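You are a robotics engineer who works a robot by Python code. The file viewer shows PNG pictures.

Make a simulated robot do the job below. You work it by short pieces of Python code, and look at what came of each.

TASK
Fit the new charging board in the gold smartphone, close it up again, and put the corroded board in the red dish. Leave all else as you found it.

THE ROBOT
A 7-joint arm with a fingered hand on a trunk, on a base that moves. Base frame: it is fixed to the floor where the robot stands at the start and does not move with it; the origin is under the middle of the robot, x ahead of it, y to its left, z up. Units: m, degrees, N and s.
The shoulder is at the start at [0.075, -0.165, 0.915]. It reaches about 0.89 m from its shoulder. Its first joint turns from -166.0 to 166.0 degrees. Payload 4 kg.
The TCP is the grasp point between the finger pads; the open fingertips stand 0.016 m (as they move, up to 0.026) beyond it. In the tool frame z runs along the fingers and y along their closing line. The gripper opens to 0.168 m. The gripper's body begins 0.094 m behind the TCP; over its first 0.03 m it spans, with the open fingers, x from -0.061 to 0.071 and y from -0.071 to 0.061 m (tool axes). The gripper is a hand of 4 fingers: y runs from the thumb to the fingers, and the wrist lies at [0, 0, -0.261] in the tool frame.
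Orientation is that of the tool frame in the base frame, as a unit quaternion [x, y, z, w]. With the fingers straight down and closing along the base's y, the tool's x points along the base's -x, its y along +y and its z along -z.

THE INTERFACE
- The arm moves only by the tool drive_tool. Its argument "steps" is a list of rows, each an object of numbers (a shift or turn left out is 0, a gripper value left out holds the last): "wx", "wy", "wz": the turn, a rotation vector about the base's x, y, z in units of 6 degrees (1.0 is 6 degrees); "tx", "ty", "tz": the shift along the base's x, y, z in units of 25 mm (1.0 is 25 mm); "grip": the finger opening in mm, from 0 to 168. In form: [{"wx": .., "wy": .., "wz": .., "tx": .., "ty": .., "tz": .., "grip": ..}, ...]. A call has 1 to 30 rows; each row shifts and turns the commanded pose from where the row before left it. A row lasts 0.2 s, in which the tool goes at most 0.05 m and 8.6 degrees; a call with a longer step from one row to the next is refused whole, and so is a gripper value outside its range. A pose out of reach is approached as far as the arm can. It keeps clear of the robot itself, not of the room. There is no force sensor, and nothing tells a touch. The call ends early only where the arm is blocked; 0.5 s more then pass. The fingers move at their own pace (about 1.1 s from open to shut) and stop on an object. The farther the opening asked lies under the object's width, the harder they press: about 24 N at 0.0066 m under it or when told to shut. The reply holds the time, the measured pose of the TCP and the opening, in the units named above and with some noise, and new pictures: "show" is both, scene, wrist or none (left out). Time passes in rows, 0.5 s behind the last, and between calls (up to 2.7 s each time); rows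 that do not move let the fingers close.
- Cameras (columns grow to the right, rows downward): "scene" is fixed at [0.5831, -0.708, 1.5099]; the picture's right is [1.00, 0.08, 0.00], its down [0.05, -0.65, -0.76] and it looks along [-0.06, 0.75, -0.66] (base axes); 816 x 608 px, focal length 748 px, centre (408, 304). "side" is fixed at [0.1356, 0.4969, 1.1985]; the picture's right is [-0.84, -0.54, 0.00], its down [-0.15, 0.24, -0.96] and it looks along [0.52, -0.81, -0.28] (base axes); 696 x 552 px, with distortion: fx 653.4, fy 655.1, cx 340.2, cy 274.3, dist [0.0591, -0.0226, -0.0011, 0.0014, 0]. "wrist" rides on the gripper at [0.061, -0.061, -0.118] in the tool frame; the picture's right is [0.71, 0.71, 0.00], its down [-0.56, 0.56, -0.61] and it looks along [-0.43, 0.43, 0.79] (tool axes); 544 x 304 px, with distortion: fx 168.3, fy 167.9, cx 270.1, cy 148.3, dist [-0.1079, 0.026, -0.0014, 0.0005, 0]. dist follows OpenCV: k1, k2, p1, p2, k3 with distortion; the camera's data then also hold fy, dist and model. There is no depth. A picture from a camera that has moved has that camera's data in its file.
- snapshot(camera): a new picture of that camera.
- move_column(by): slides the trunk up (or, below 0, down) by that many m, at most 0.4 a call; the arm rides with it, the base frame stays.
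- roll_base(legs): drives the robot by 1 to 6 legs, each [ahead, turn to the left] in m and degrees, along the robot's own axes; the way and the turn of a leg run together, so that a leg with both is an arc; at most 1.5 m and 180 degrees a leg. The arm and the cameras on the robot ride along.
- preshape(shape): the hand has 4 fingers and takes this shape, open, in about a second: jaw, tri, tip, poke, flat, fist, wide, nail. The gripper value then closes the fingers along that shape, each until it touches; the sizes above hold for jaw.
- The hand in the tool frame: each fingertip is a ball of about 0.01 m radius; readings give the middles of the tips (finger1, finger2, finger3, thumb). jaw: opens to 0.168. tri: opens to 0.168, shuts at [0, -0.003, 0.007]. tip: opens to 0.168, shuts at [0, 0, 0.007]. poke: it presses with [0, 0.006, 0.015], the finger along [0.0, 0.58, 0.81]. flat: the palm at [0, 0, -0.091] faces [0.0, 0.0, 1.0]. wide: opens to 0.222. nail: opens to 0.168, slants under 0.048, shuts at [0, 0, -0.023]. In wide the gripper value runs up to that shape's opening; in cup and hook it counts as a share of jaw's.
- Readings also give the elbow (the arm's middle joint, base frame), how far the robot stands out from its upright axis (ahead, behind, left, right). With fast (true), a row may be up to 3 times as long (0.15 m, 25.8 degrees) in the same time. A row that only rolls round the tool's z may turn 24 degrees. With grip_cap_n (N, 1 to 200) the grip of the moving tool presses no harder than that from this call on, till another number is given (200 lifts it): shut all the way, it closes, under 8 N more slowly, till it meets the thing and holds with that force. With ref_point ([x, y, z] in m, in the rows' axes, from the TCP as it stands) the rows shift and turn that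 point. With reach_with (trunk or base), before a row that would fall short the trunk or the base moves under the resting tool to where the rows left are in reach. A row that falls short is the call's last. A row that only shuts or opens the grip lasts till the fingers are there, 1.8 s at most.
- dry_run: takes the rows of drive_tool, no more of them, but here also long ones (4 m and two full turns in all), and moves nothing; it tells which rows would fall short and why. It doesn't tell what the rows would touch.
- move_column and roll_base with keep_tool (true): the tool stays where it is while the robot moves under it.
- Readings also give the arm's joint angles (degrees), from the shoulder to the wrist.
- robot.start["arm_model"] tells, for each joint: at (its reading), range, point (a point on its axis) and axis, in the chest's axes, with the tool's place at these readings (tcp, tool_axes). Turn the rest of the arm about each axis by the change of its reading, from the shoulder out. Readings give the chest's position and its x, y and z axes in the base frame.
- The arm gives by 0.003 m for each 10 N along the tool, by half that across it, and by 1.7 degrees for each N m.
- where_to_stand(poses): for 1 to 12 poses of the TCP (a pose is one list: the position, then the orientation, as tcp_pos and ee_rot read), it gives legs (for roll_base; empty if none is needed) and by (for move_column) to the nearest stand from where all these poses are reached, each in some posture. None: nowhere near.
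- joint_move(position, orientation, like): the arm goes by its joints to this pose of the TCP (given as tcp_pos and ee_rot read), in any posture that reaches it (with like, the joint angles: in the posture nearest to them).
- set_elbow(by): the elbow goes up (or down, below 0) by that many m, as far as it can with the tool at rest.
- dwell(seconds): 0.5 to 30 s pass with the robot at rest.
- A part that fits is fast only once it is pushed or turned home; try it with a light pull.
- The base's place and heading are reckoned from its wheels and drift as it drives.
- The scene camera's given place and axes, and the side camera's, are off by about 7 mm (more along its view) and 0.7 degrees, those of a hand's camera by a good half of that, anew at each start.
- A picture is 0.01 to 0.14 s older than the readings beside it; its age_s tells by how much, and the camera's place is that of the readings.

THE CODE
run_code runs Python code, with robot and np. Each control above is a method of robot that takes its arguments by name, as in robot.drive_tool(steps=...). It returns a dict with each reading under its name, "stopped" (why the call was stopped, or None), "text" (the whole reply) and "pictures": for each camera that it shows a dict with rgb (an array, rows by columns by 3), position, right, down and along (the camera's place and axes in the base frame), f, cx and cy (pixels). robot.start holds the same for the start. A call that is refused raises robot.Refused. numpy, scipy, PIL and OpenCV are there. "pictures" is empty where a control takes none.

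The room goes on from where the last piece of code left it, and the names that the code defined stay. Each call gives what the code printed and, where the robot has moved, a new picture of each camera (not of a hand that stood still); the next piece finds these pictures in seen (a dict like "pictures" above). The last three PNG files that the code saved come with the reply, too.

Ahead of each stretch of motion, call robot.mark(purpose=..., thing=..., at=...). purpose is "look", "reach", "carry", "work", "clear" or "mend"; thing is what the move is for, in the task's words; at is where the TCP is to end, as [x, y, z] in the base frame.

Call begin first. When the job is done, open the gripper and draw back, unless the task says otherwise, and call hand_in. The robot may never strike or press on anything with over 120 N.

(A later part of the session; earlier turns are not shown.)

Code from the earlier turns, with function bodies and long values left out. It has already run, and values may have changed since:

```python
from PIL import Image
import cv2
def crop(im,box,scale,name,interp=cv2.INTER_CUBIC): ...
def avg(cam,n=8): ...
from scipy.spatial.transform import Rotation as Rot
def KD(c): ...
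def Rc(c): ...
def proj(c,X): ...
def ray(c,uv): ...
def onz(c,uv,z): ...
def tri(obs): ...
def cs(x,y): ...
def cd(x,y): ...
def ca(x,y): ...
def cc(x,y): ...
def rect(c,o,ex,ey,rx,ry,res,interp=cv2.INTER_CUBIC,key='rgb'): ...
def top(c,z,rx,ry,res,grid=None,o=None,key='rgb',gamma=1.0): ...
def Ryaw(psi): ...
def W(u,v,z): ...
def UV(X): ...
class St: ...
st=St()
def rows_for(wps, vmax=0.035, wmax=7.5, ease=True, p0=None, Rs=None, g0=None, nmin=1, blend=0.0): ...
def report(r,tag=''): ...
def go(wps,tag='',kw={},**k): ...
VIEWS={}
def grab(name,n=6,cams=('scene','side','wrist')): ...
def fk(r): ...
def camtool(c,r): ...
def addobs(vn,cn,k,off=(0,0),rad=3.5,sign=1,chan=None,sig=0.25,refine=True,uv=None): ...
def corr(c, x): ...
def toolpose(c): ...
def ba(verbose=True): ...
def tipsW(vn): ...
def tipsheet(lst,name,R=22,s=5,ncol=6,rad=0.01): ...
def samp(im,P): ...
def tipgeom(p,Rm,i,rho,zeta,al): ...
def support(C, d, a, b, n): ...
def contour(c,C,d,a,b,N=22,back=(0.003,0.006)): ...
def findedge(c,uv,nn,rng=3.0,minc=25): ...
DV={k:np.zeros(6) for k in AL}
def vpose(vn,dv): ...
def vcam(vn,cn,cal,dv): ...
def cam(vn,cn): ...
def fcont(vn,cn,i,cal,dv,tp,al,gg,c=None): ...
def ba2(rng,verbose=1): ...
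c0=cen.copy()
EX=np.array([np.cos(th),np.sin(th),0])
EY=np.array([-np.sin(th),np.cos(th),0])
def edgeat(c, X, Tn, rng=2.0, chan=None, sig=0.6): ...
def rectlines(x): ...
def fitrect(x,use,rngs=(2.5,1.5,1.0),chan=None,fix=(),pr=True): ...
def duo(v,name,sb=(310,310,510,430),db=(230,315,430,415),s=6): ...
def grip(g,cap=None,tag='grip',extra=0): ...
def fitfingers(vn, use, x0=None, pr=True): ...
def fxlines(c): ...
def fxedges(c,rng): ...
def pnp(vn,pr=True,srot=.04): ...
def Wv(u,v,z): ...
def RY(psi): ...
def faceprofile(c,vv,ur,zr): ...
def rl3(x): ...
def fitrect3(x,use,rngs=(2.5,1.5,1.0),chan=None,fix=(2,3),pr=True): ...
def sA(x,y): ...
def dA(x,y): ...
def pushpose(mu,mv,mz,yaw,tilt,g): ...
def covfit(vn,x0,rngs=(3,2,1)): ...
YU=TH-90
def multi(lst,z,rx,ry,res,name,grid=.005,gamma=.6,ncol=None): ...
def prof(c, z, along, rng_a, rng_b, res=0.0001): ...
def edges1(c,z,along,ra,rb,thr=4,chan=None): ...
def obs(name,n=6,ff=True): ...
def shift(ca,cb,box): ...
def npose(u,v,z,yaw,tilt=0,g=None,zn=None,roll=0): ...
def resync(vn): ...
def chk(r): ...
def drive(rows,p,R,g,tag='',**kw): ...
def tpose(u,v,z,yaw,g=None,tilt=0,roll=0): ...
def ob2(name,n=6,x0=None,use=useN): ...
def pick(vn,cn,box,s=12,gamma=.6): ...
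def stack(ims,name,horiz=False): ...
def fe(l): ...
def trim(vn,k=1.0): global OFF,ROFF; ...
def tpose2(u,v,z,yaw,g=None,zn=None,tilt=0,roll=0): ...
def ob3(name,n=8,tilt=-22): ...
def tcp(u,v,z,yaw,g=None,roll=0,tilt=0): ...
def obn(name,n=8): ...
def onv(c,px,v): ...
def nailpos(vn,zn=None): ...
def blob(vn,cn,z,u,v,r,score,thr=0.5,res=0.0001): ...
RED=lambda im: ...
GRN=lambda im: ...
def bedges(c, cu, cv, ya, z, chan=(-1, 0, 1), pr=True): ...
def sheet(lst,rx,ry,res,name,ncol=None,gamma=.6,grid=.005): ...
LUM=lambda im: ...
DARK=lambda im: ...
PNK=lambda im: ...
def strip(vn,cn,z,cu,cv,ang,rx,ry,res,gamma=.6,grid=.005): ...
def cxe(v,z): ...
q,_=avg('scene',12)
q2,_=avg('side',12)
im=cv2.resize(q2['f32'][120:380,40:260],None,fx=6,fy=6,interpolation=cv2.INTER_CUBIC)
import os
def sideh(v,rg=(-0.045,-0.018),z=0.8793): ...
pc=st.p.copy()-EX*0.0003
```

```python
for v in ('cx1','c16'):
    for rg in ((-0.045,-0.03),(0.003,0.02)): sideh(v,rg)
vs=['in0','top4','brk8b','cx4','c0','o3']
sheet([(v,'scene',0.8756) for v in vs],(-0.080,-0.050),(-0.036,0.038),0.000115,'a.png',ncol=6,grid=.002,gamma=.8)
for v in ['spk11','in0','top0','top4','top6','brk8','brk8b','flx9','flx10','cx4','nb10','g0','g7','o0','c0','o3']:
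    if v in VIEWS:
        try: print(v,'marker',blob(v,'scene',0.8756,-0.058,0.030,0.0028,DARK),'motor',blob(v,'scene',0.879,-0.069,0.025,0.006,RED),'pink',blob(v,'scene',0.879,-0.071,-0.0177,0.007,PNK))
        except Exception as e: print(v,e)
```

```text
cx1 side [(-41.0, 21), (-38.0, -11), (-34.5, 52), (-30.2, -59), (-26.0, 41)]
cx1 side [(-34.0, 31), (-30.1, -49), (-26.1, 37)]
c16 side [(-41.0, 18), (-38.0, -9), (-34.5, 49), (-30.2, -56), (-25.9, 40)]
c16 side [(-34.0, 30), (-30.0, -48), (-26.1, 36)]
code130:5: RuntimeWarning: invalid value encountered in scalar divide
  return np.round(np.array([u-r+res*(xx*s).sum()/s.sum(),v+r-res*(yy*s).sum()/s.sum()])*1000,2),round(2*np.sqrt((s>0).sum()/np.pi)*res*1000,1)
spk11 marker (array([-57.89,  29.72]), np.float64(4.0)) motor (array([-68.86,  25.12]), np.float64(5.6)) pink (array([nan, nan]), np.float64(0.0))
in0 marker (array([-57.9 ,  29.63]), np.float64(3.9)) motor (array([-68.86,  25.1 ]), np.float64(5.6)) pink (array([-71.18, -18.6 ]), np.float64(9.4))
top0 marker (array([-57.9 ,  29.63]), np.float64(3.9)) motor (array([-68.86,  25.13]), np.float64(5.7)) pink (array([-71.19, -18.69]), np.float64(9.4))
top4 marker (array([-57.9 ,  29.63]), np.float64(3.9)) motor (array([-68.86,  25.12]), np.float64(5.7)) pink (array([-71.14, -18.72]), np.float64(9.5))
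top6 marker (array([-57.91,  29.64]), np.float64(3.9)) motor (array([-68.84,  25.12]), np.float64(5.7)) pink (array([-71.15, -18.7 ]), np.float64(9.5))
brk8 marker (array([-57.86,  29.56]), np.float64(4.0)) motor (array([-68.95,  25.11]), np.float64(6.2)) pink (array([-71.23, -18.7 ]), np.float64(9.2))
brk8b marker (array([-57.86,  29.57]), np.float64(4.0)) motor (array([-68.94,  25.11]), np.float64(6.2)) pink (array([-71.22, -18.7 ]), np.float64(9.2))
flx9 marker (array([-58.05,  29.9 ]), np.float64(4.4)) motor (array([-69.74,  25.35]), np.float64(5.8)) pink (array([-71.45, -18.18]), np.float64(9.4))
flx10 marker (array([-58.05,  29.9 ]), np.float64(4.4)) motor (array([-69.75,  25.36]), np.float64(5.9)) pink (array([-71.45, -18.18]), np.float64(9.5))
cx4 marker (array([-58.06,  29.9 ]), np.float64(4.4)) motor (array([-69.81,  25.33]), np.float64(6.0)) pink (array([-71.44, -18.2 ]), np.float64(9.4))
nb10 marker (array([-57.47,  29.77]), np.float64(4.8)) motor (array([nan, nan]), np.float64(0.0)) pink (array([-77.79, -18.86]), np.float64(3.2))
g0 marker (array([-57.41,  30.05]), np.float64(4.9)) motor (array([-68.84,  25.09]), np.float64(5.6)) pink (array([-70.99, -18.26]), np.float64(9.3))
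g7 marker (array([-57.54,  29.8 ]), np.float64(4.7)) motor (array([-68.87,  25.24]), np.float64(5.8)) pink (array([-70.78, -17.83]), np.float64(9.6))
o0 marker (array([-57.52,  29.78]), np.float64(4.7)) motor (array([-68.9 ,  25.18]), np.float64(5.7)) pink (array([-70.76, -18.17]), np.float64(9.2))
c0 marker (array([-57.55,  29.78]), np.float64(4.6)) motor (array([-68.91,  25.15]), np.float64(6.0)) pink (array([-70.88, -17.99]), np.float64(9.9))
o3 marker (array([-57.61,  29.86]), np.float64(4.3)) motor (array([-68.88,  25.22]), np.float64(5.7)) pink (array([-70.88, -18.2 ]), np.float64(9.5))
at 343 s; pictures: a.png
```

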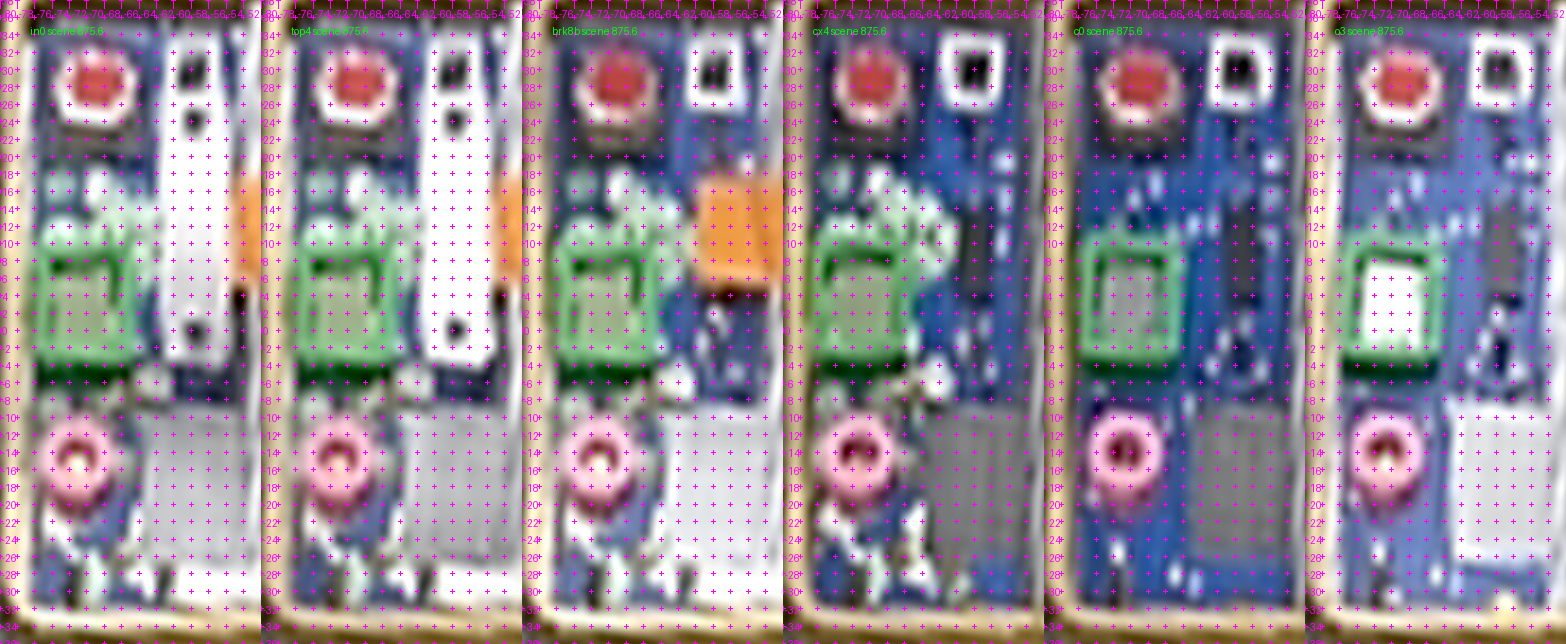

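```python
def reg(va,vb,cn,z,box,res=0.0001):
    # shift (mm) of patch in vb relative to va, by colour matching
    A=rect(cam(va,cn),np.array([c0[0],c0[1],z]),EX,EY,(box[0],box[1]),(box[2],box[3]),res,key='f32').astype(np.float32)
    m=0.002; B=rect(cam(vb,cn),np.array([c0[0],c0[1],z]),EX,EY,(box[0]-m,box[1]+m),(box[2]-m,box[3]+m),res,key='f32').astype(np.float32)
    M=cv2.matchTemplate(B,A,cv2.TM_CCOEFF_NORMED); _,mx,_,loc=cv2.minMaxLoc(M)
    return round((loc[0]*res-m)*1000,2),round(-(loc[1]*res-m)*1000,2),round(mx,2)
boxes={'motor':(0.879,(-0.074,-0.064,0.020,0.030)),'green':(0.879,(-0.076,-0.065,-0.007,0.008)),'pink':(0.879,(-0.076,-0.066,-0.024,-0.012)),'socket':(0.8765,(-0.062,-0.054,0.002,0.016))}
for va in ('top4','top0'):
  for vb in ('g7','o3','c0'):
    for k,(z,b) in boxes.items():
        if k!='socket': print(va,vb,k,'scene',reg(va,vb,'scene',z,b),'side',reg(va,vb,'side',z,b))
sheet([(v,'side',0.879) for v in ['top0','top4','cx0b','g7','o3','nb10']],(-0.080,-0.052),(-0.030,0.034),0.00011,'a.png',ncol=6,grid=.002,gamma=.7)
```

```text
top4 g7 motor scene (0.1, -0.0, 0.95) side (0.3, 0.1, 0.86)
top4 g7 green scene (0.2, 0.7, 0.51) side (0.4, 0.4, 0.95)
top4 g7 pink scene (0.5, 0.5, 0.78) side (0.0, 0.8, 0.76)
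top4 o3 motor scene (0.1, 0.1, 0.95) side (0.3, 0.1, 0.9)
top4 o3 green scene (0.2, 0.6, 0.5) side (0.2, 0.7, 0.9)
top4 o3 pink scene (0.4, 0.4, 0.8) side (0.1, 0.7, 0.8)
top4 c0 motor scene (0.1, -0.0, 0.9) side (0.3, 0.1, 0.84)
top4 c0 green scene (0.0, -0.0, 0.68) side (0.9, -2.1, 0.21)
top4 c0 pink scene (0.4, 0.2, 0.73) side (2.0, -2.0, -0.11)
top0 g7 motor scene (0.1, -0.0, 0.95) side (0.3, 0.1, 0.87)
top0 g7 green scene (0.2, 0.8, 0.51) side (0.4, 0.4, 0.95)
top0 g7 pink scene (0.5, 0.5, 0.79) side (0.2, 0.7, 0.79)
top0 o3 motor scene (0.1, 0.1, 0.95) side (0.3, 0.1, 0.9)
top0 o3 green scene (0.2, 0.7, 0.5) side (0.2, 0.7, 0.89)
top0 o3 pink scene (0.4, 0.4, 0.81) side (0.2, 0.6, 0.82)
top0 c0 motor scene (0.1, -0.0, 0.89) side (0.3, 0.1, 0.85)
top0 c0 green scene (0.0, -0.0, 0.67) side (1.0, -2.1, 0.2)
top0 c0 pink scene (0.4, 0.2, 0.72) side (0.3, -2.0, -0.08)
at 343 s; pictures: a.png
```

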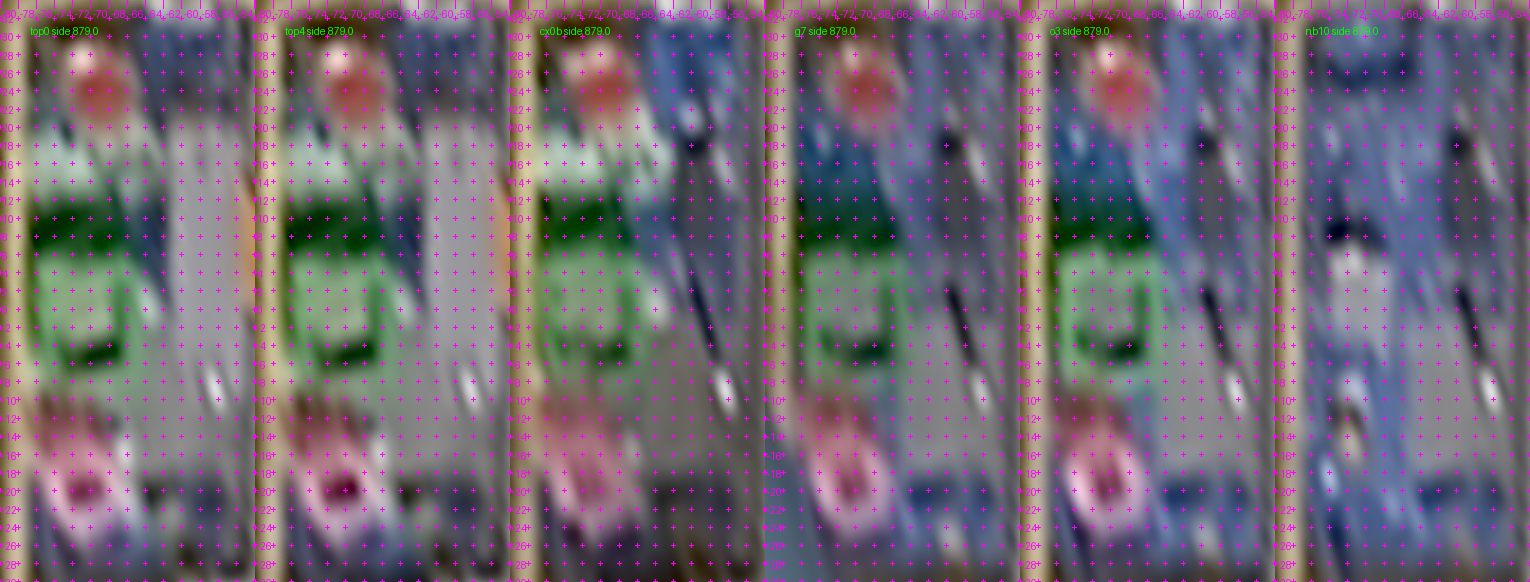

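```python
grab('c16',16); pnp('c16')
for v in ['in0','top4','brk8b','cx4','nb10','g7','c0','o3']:
    c=cam(v,'scene')
    print(v,'notch u',fe(edges1(c,0.8756,'v',(-0.014,-0.010),(-0.067,-0.060),thr=12)),'notch +v',fe(edges1(c,0.8756,'u',(-0.060,-0.054),(-0.012,-0.005),thr=12)),'marker u',fe(edges1(c,0.8756,'v',(0.031,0.033),(-0.065,-0.052),thr=20)),'v',fe(edges1(c,0.8756,'u',(-0.060,-0.056),(0.032,0.037),thr=20)))
print([k for k in VIEWS if k.startswith(('brk','flx','top','in','spk'))])
sheet([(v,'wrist',0.8756) for v in ['top4','brk8b','cx0b','c4','c16']],(-0.080,-0.050),(-0.024,0.038),0.0001,'a.png',ncol=5,grid=.002,gamma=.9)
```

```text
c16 n [('+u', 10), ('-u', 18), ('+v', 16), ('-v', 14)] rms 0.14 dv [ 0. -0.  0.] [-1.8 -0.2 -1.2] sd [0.08 0.08 0.15] 
    TCP [ -7.59 -30.44 897.03] -cmd [-0.43 -0.27 -1.55] rot [-0.36  0.17 -0.19]
in0 notch u [(-66.7, -35), (-63.8, 38)] notch +v [(-10.5, 12), (-8.6, -69), (-6.7, 14)] marker u [(-61.0, 109), (-59.4, -74), (-57.5, -26), (-56.2, 115), (-54.7, -178), (-52.8, 88)] v [(32.3, 37), (34.2, -76)]
top4 notch u [(-66.6, -27), (-63.7, 68), (-61.4, -17)] notch +v [(-8.6, -73)] marker u [(-61.0, 113), (-59.4, -79), (-57.5, -25), (-56.2, 113), (-54.7, -177), (-52.9, 86)] v [(32.3, 39), (34.2, -77)]
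brk8b notch u [(-66.6, -31), (-63.7, 72), (-61.0, -19)] notch +v [(-10.7, 22), (-8.6, -94), (-6.4, 34)] marker u [(-61.0, 114), (-59.4, -78), (-57.5, -26), (-56.2, 115), (-54.7, -174), (-52.9, 78)] v [(32.3, 37), (34.2, -75), (36.4, -20)]
cx4 notch u [(-66.6, -42), (-65.0, 19)] notch +v [(-10.4, 12), (-8.5, -40), (-6.2, 24)] marker u [(-62.0, 170), (-60.4, -98), (-57.6, -24), (-56.2, 145), (-54.7, -184)] v [(32.4, 93), (34.2, -113)]
nb10 notch u [(-66.4, 43), (-64.9, -52), (-63.2, 132), (-61.7, -37)] notch +v [(-10.4, 39), (-8.5, -127), (-6.3, 52)] marker u [(-62.2, -26), (-60.8, 163), (-59.4, -121), (-55.9, 71), (-53.8, -120), (-52.3, 100)] v [(32.3, 71), (34.2, -104)]
g7 notch u [(-66.7, -47), (-64.7, -36), (-63.2, 135), (-61.7, -43), (-60.4, 12)] notch +v [(-10.5, 24), (-8.4, -99), (-6.2, 34)] marker u [(-62.2, -23), (-60.9, 163), (-59.4, -129), (-55.9, 78), (-53.9, -133), (-52.4, 120)] v [(32.3, 76), (34.2, -102)]
c0 notch u [(-66.7, -54), (-65.2, -31), (-63.6, 27), (-60.5, 12)] notch +v [(-10.4, 13), (-8.5, -39), (-6.4, 26)] marker u [(-62.3, -20), (-60.9, 174), (-59.4, -137), (-56.0, 91), (-53.7, -125)] v [(32.3, 86), (34.1, -113)]
o3 notch u [(-66.7, -42), (-64.7, -48), (-63.1, 145), (-61.7, -44), (-60.5, 13)] notch +v [(-10.5, 30), (-8.4, -107), (-6.2, 42)] marker u [(-60.9, 149), (-59.4, -114), (-56.0, 91), (-53.8, -150), (-52.3, 109)] v [(32.3, 97), (34.2, -126)]
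['spk0', 'spk1', 'spk2', 'spk3', 'spk4', 'spk5', 'spk6', 'spk7', 'spk8', 'spk9', 'spk10', 'spk11', 'in0', 'top0', 'top1', 'top2', 'top3', 'top4', 'top5', 'top6', 'brk0', 'brk1', 'brk2', 'brk3', 'brk4', 'brk5', 'brk6', 'brk7', 'brk8', 'brk8b', 'flx0', 'flx1', 'flx2', 'flx3', 'flx3b', 'flx4', 'flx5', 'flx6', 'flx7', 'flx8', 'flx9', 'flx10']
at 343 s; pictures: a.png
```

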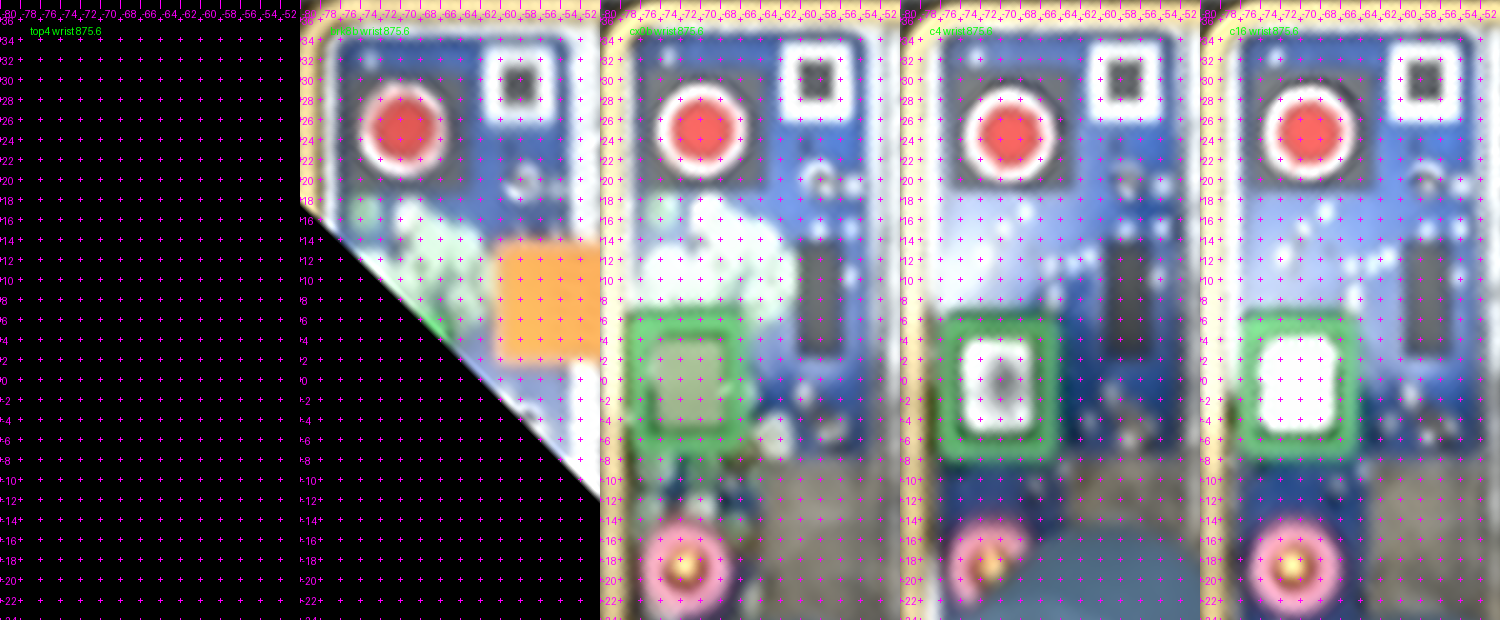

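```python
ORG=(1,0,-1)
x0=[-0.067,0.097,0.107,0.012,np.radians(-29),0.865,0,0]
use=[(cam('c16','scene'),['+v','-v','-u']),(cam('c16','side'),['+v','-v','+u','-u']),(cam('o3','scene'),['+v','-v','+u','-u']),(cam('g4','wrist'),['+v','-v','+u']),(cam('m4','wrist'),['+v','-v','+u','-u'])]
xf=fitrect3(x0,use,chan=ORG,fix=(6,7))
stack([strip(v,c,xf[5],xf[0],xf[1],np.degrees(xf[4]),(-0.064,0.064),(-0.011,0.011),0.00009) for v,c in [('o3','scene'),('c16','side'),('m4','wrist'),('c0','wrist')]],'a.png')
x0=[-0.0068,0.0078,0.107,0.012,0,0.87955,0,0]
for v in ('brk8b',):
    xs=fitrect3(x0,[(cam(v,'scene'),['+v','-v','+u','-u']),(cam(v,'side'),['+v','-v']),(cam('flx0','wrist'),['+v','-v'])],chan=ORG,fix=(6,7))
stack([strip(v,c,0.87955,-0.0068,0.0078,0,(-0.064,0.064),(-0.011,0.011),0.00009) for v,c in [('brk8b','scene'),('brk8b','side'),('brk8b','wrist'),('flx0','wrist'),('flx1','wrist'),('flx7','wrist')]],'b.png')
for vn in VIEWS:
    if vn.startswith('flx') and vn in DV: print(vn,np.round(UV(vpose(vn,DV[vn])[0])*1000,2),np.round(UV(VIEWS[vn]['cmd'][0])*1000,1),VIEWS[vn]['r']['opening'],VIEWS[vn]['cmd'][2])
```

```text
+v 0.12/0.57 -v 0.13/0.53 -u 0.24/0.08 +v 0.26/0.06 -v 0.39/0.06 +u 0.26/0.11 -u -0.12/0.08 +v 0.12/0.06 -v 0.13/0.08 +u 0.26/0.09 -u 0.24/0.09 +v -0.13/0.46 -v -0.11/0.09 +u -0.11/0.37 +v -0.13/0.07 -v -0.12/0.05 +u -0.11/0.06 -u -0.13/0.08 
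 c [-66.28  96.2  863.64] size [106.42  12.05] yaw -29.72 tilt [0. 0.]
+v 0.13/0.16 -v 0.11/0.16 +u -0.00/0.07 -u -0.04/0.06 +v 0.01/0.22 -v 0.25/0.14 +v -0.11/0.27 -v -0.24/0.33 
 c [ -6.59   7.93 879.5 ] size [106.65  11.79] yaw -0.01 tilt [ 0. -0.]
flx0 [ -5.73   9.08 902.1 ] [ -6.9   9.1 903.7] 0.0852 86
flx1 [ -6.7    7.78 896.68] [ -7.3   9.  897.4] 0.0884 89.1
flx2 [ -6.73   8.44 896.45] [ -7.3   9.  897.4] 0.0818 70
flx3 [ -6.67   8.72 904.16] [ -7.3   9.  905.4] 0.0708 70
flx3b [ -6.67   8.72 904.16] [ -7.3   9.  905.4] 0.0708 70
flx4 [-11.62   9.38 897.46] [-12.5  10.2 897.7] 0.0887 89
flx5 [-11.38   9.97 897.86] [-12.5  10.6 896.6] 0.0887 89
flx6 [-11.76  12.34 896.47] [-12.5  12.5 897.6] 0.0889 89
flx7 [-11.68  12.25 896.42] [-12.5  12.5 896.9] 0.083 72
flx8 [-11.57  12.52 905.07] [-12.5  12.5 905.9] 0.083 72
flx9 [-64.52 100.77 885.43] [-65.7 101.3 886.3] 0.083 72
at 343 s; pictures: a.png, b.png
```

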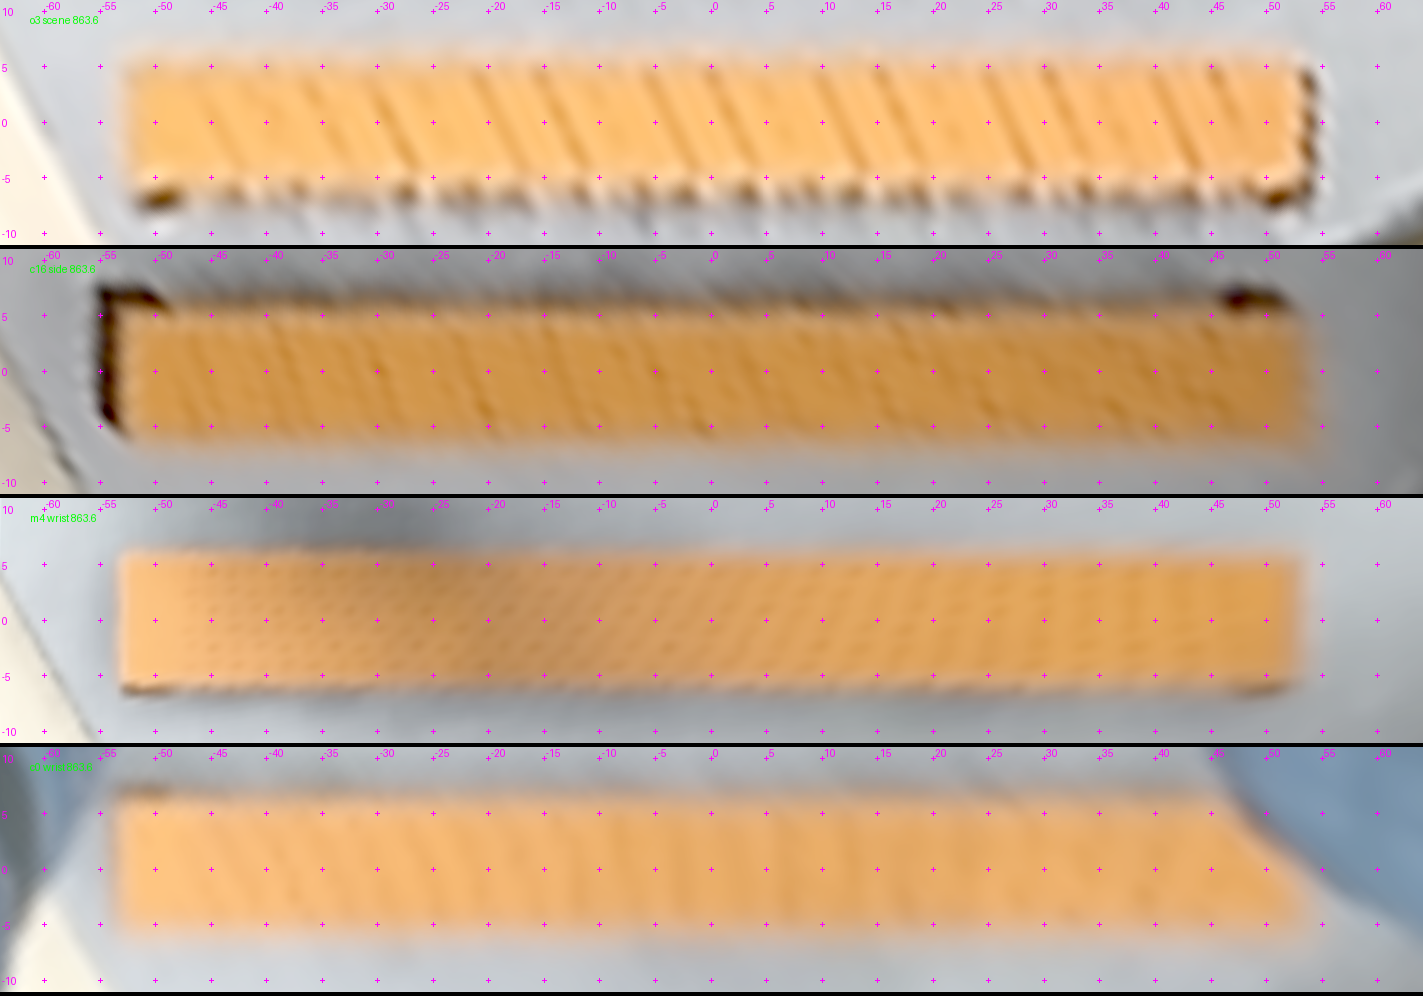

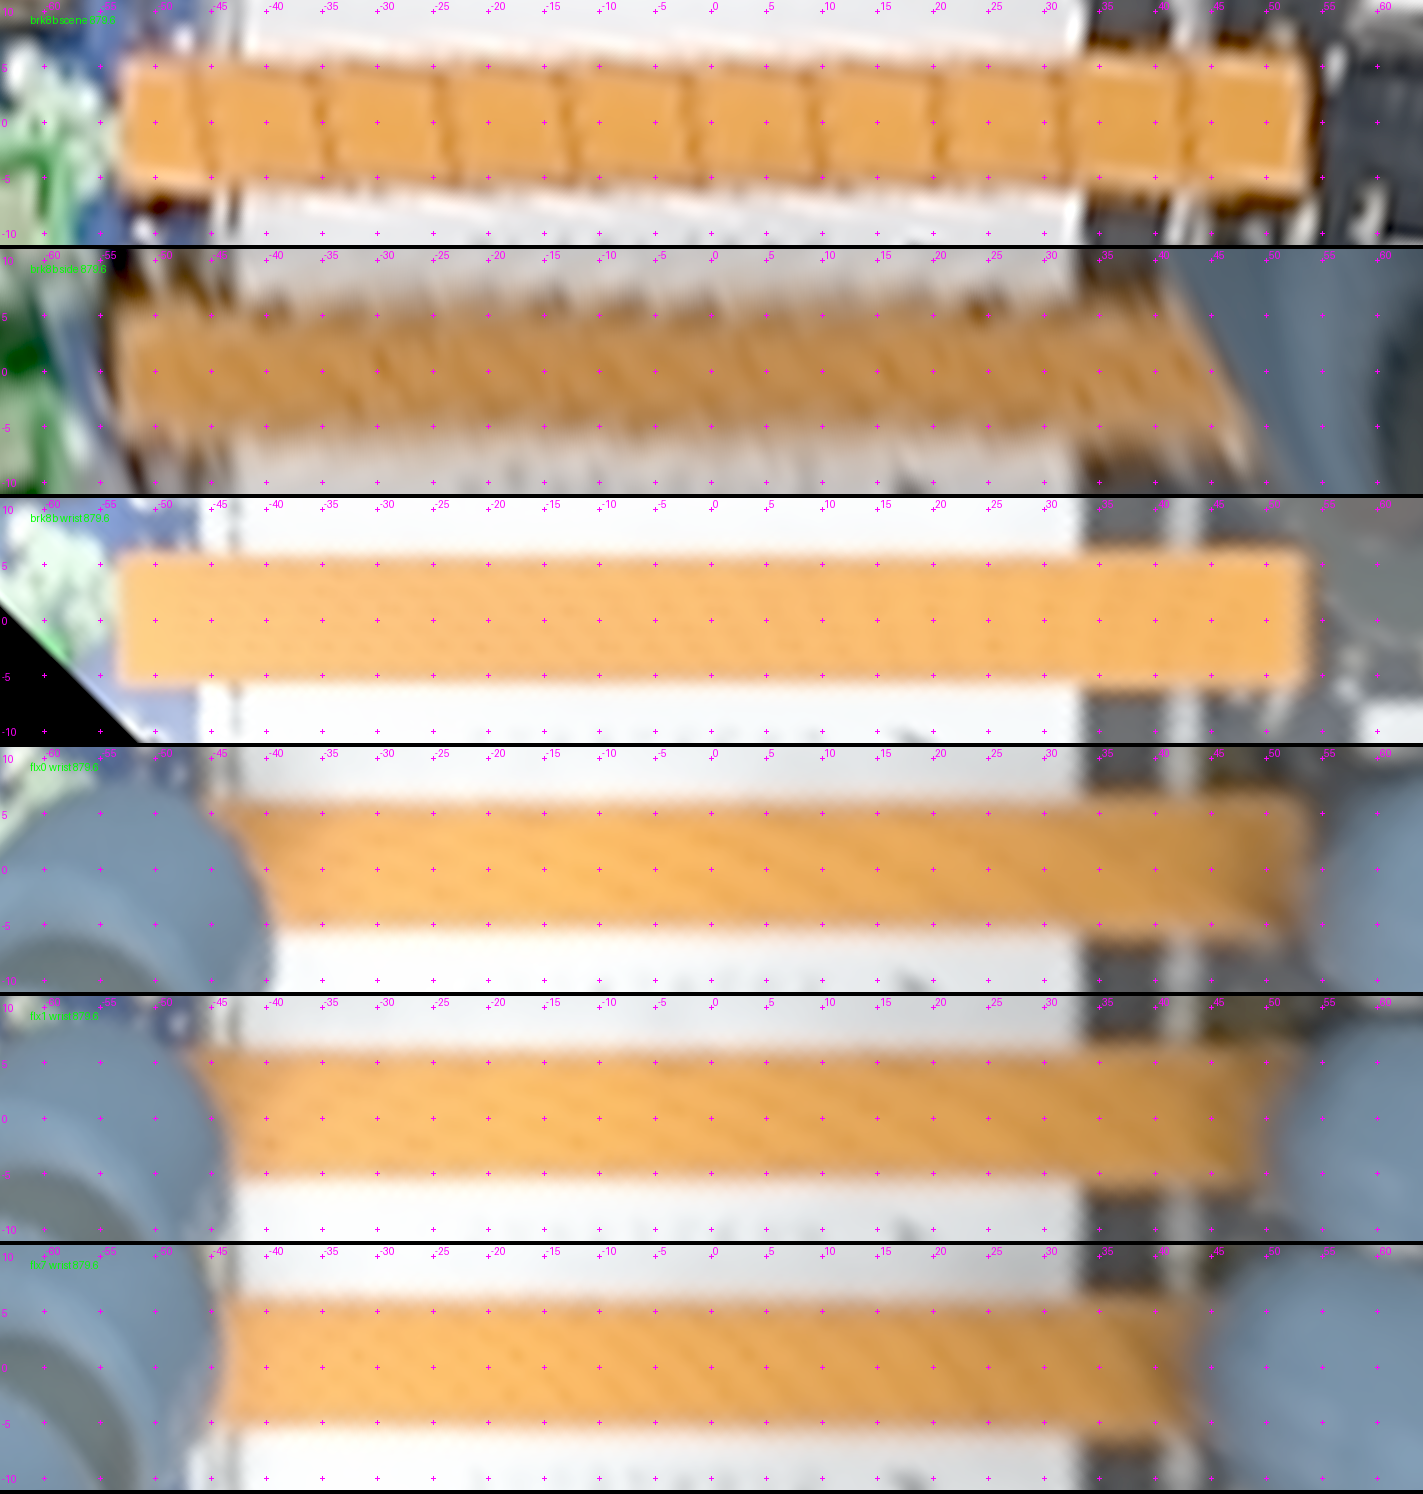

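```python
FX2=(-0.0663,0.0962); YX=YU-29.7
robot.mark(purpose='reach',thing='orange ribbon',at=list(map(float,W(FX2[0],FX2[1],0.880))))
grip(84,6,'open')
OFF=EX*(0.0003)+EY*0.0+np.array([0,0,0.0018]); ROFF=Rot.from_rotvec(np.radians([0.4,-0.1,0.1]))
go([(st.p+np.array([0,0,0.007]),None,84),tcp(-0.011,-0.020,0.910,YU-2,89),tcp(FX2[0]+0.004,FX2[1]-0.010,0.908,YX+2,89),tcp(FX2[0],FX2[1],0.898,YX,89),tcp(FX2[0],FX2[1],0.885,YX,89)],'to flex',vmax=0.02)
ob3('f0',10)
stack([strip('f0',c,0.8637,FX2[0],FX2[1],-29.7,(-0.066,0.066),(-0.012,0.014),0.00009) for c in ('scene','side','wrist')]+[strip(v,c,0.8793,-0.0073,-0.03225,0,(-0.066,0.066),(-0.007,0.007),0.00009) for c in ('scene',) for v in ('brk8b','f0')],'a.png')
sideh('f0')
```

```text
open t 344.4 stop None uvz [ -7.3 -30.3 896.7] err [-0.12 -0.09 -1.88] rot [-0.24  0.23 -0.19] open 0.0846
   tips [[124.6, 0.2, -13.3], [-0.2, 50.7, 5.5], [-123.9, 0.2, -12.9], [0.4, -51.0, 6.0]]
   j [7.4, 12.9, 3.0, 113.8, 0.0, 63.1, -32.9]
to flex t 347.0 stop None uvz [-65.6  96.9 885.4] err [ 0.36  0.68 -1.4 ] rot [-0.33  0.01 -0.32] open 0.0889
   tips [[124.6, 0.2, -13.3], [0.4, 53.7, 5.7], [-123.9, 0.2, -12.9], [0.1, -54.0, 6.8]]
   j [-10.0, 23.4, -17.5, 136.9, -0.3, 60.5, 3.9]
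f0 n [('+u', 1), ('-u', 25), ('+v', 13)] rms 0.14 dv [-0. -0. -0.] [-1.1 -0.2  0.4] sd [0.14 0.51 0.57] 
    TCP [-66.02  96.9  886.09] -cmd [-0.02  0.7  -0.71] rot [-0.24  0.13 -0.32]
f0 1 rho 56.8 zeta 7.8 tilt -22.3 n 37 rms 0.26 read [ 0.4 53.7  5.7] C [-16.8  68.6 878.3]
f0 3 rho 56.9 zeta 7.5 tilt -28.9 n 46 rms 0.40 read [  0.1 -54.    6.8] C [-115.3  125.3  878.7]
f0 side [(-40.6, 20), (-37.6, -7), (-34.3, 50), (-30.3, -67), (-26.3, 53)]
at 347 s; pictures: scene, wrist, side, a.png
```

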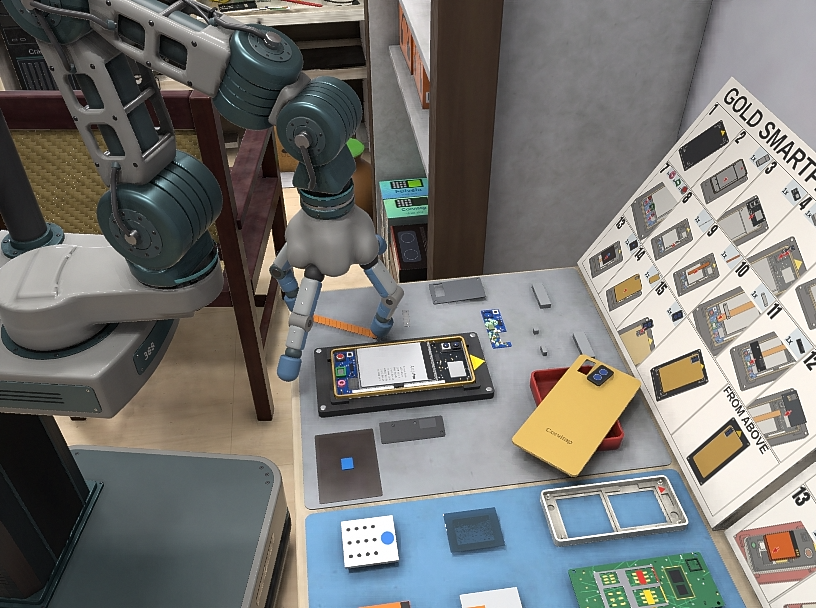

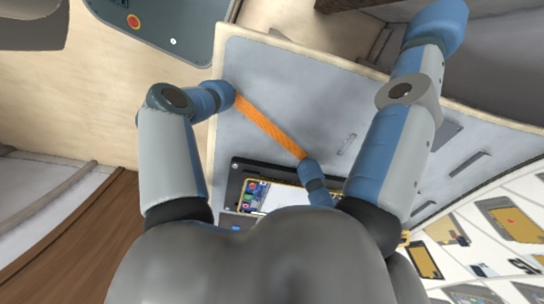

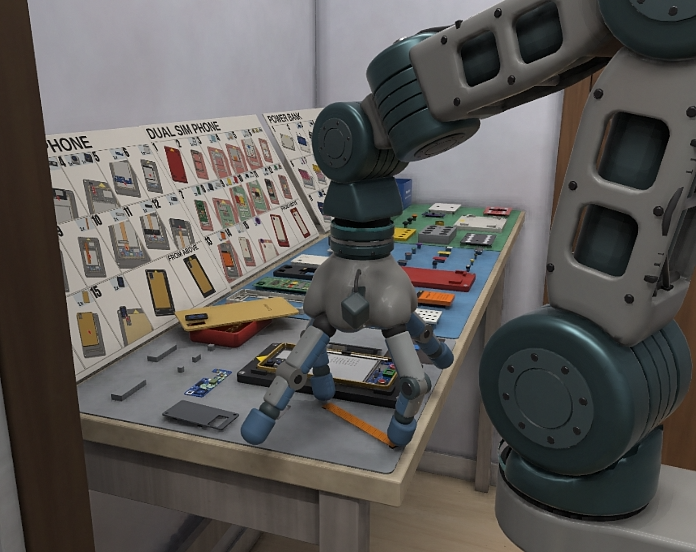

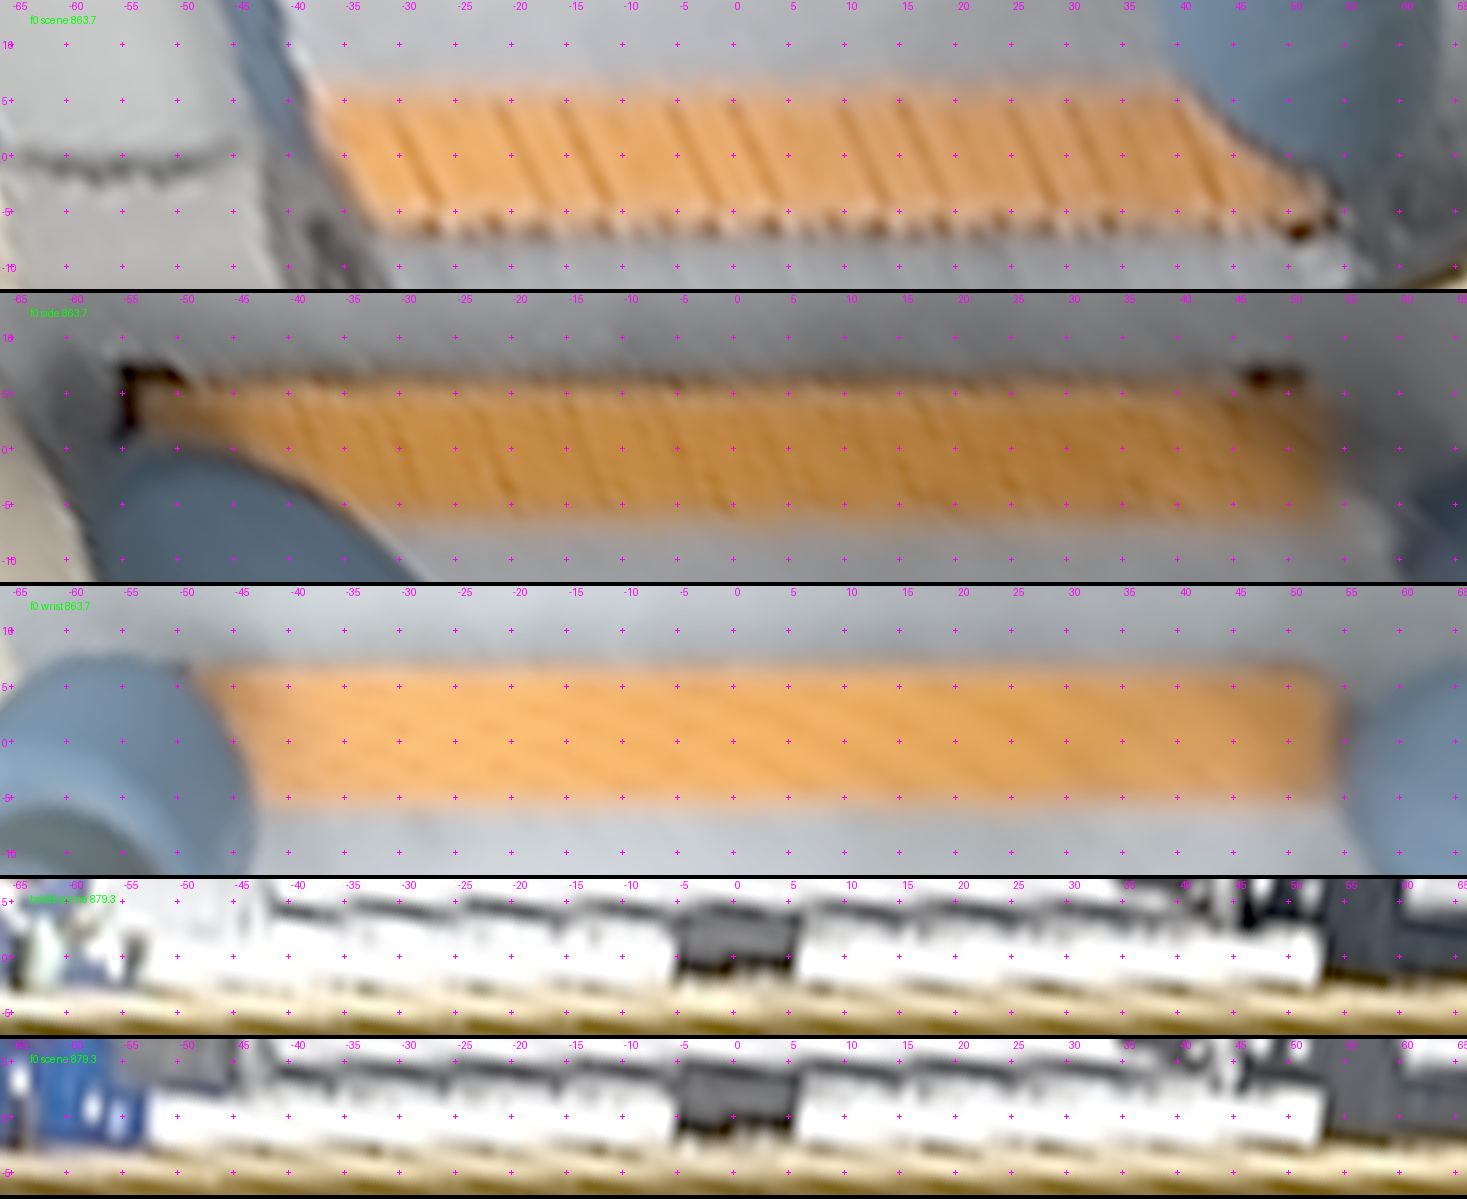

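```python
go([(st.p+np.array([0,0,-0.0064]),None,None)],'down',vmax=0.003)
ob3('f1',6)
grip(76,5,'grip',extra=2)
ob3('f2',6)
robot.mark(purpose='carry',thing='orange ribbon',at=list(map(float,W(-0.0067,0.0079,0.8955))))
go([(st.p+np.array([0,0,0.007]),None,None)],'lift',vmax=0.003)
ob3('f3',8); dz=UV(vpose('f3',DV['f3'])[0])[2]-UV(vpose('f2',DV['f2'])[0])[2]
stack([strip(v,c,0.8637+d,FX2[0],FX2[1],-29.7,(-0.066,0.066),(-0.010,0.010),0.00009) for v,d in (('f2',0),('f3',dz)) for c in ('scene','side','wrist')],'a.png')
```

```text
down t 348.3 stop None uvz [-67.2  98.3 878.5] err [-1.17  2.05 -1.9 ] rot [-0.31  0.17 -0.16] open 0.0889
   tips [[124.6, 0.2, -13.3], [0.4, 53.7, 5.7], [-123.9, 0.2, -12.9], [0.1, -54.0, 6.8]]
   j [-10.0, 23.4, -16.8, 137.6, -0.3, 59.2, 3.9]
f1 n [('+u', 1), ('-u', 25), ('+v', 12), ('-v', 1)] rms 0.14 dv [ 0. -0. -0.] [-1.4 -0.  -0.1] sd [0.14 0.44 0.45] 
    TCP [-66.04  97.14 880.2 ] -cmd [-0.04  0.94 -0.2 ] rot [-0.3  -0.05 -0.31]
f1 1 rho 57.0 zeta 7.7 tilt -20.2 n 35 rms 0.32 read [ 0.4 53.7  5.7] C [-16.6  68.7 872.6]
f1 3 rho 56.8 zeta 7.9 tilt -27.6 n 50 rms 0.34 read [  0.1 -54.    6.8] C [-115.3  125.5  872.2]
grip t 349.4 stop None uvz [-67.3  98.4 878.6] err [-1.25  2.17 -1.8 ] rot [-0.4   0.1  -0.16] open 0.0827
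   tips [[114.0, 0.1, -4.0], [-0.2, 50.8, 6.8], [-114.1, 0.5, -4.9], [0.1, -50.2, 5.6]]
   j [-10.0, 23.4, -16.9, 137.6, -0.3, 59.2, 3.9]
f2 n [('+u', 1), ('-u', 25), ('+v', 13), ('-v', 2)] rms 0.14 dv [ 0.   -0.   -0.01] [-1.4 -0.2 -0.3] sd [0.14 0.42 0.42] 
    TCP [-66.15  97.05 880.08] -cmd [-0.15  0.85 -0.32] rot [-0.32 -0.13 -0.31]
f2 1 rho 54.1 zeta 8.3 tilt -15.5 n 40 rms 0.36 read [-0.2 50.8  6.8] C [-19.2  70.1 872. ]
f2 3 rho 53.3 zeta 7.4 tilt -25.5 n 47 rms 0.37 read [  0.1 -50.2   5.6] C [-112.3  123.6  872.5]
lift t 350.5 stop None uvz [-67.1  95.2 885.5] err [-1.06 -1.05 -1.9 ] rot [-0.4   0.1  -0.16] open 0.0826
   tips [[102.9, -0.7, 3.1], [-0.2, 50.8, 6.8], [-101.8, -0.1, 2.8], [0.1, -50.2, 5.6]]
   j [-9.9, 23.4, -17.5, 136.9, -0.3, 60.5, 3.8]
f3 n [('+u', 2), ('-u', 22), ('+v', 13)] rms 0.15 dv [ 0. -0.  0.] [-0.6  0.7 -0.6] sd [0.15 0.47 0.52] 
    TCP [-66.37  96.13 885.45] -cmd [-0.37 -0.07 -1.95] rot [-0.36 -0.03 -0.29]
f3 1 rho 53.6 zeta 7.5 tilt -28.0 n 36 rms 0.27 read [-0.2 50.8  6.8] C [-19.9  69.4 878.1]
f3 3 rho 52.9 zeta 7.4 tilt -24.7 n 45 rms 0.34 read [  0.1 -50.2   5.6] C [-112.2  122.5  878. ]
at 351 s; pictures: scene, wrist, side, a.png
```

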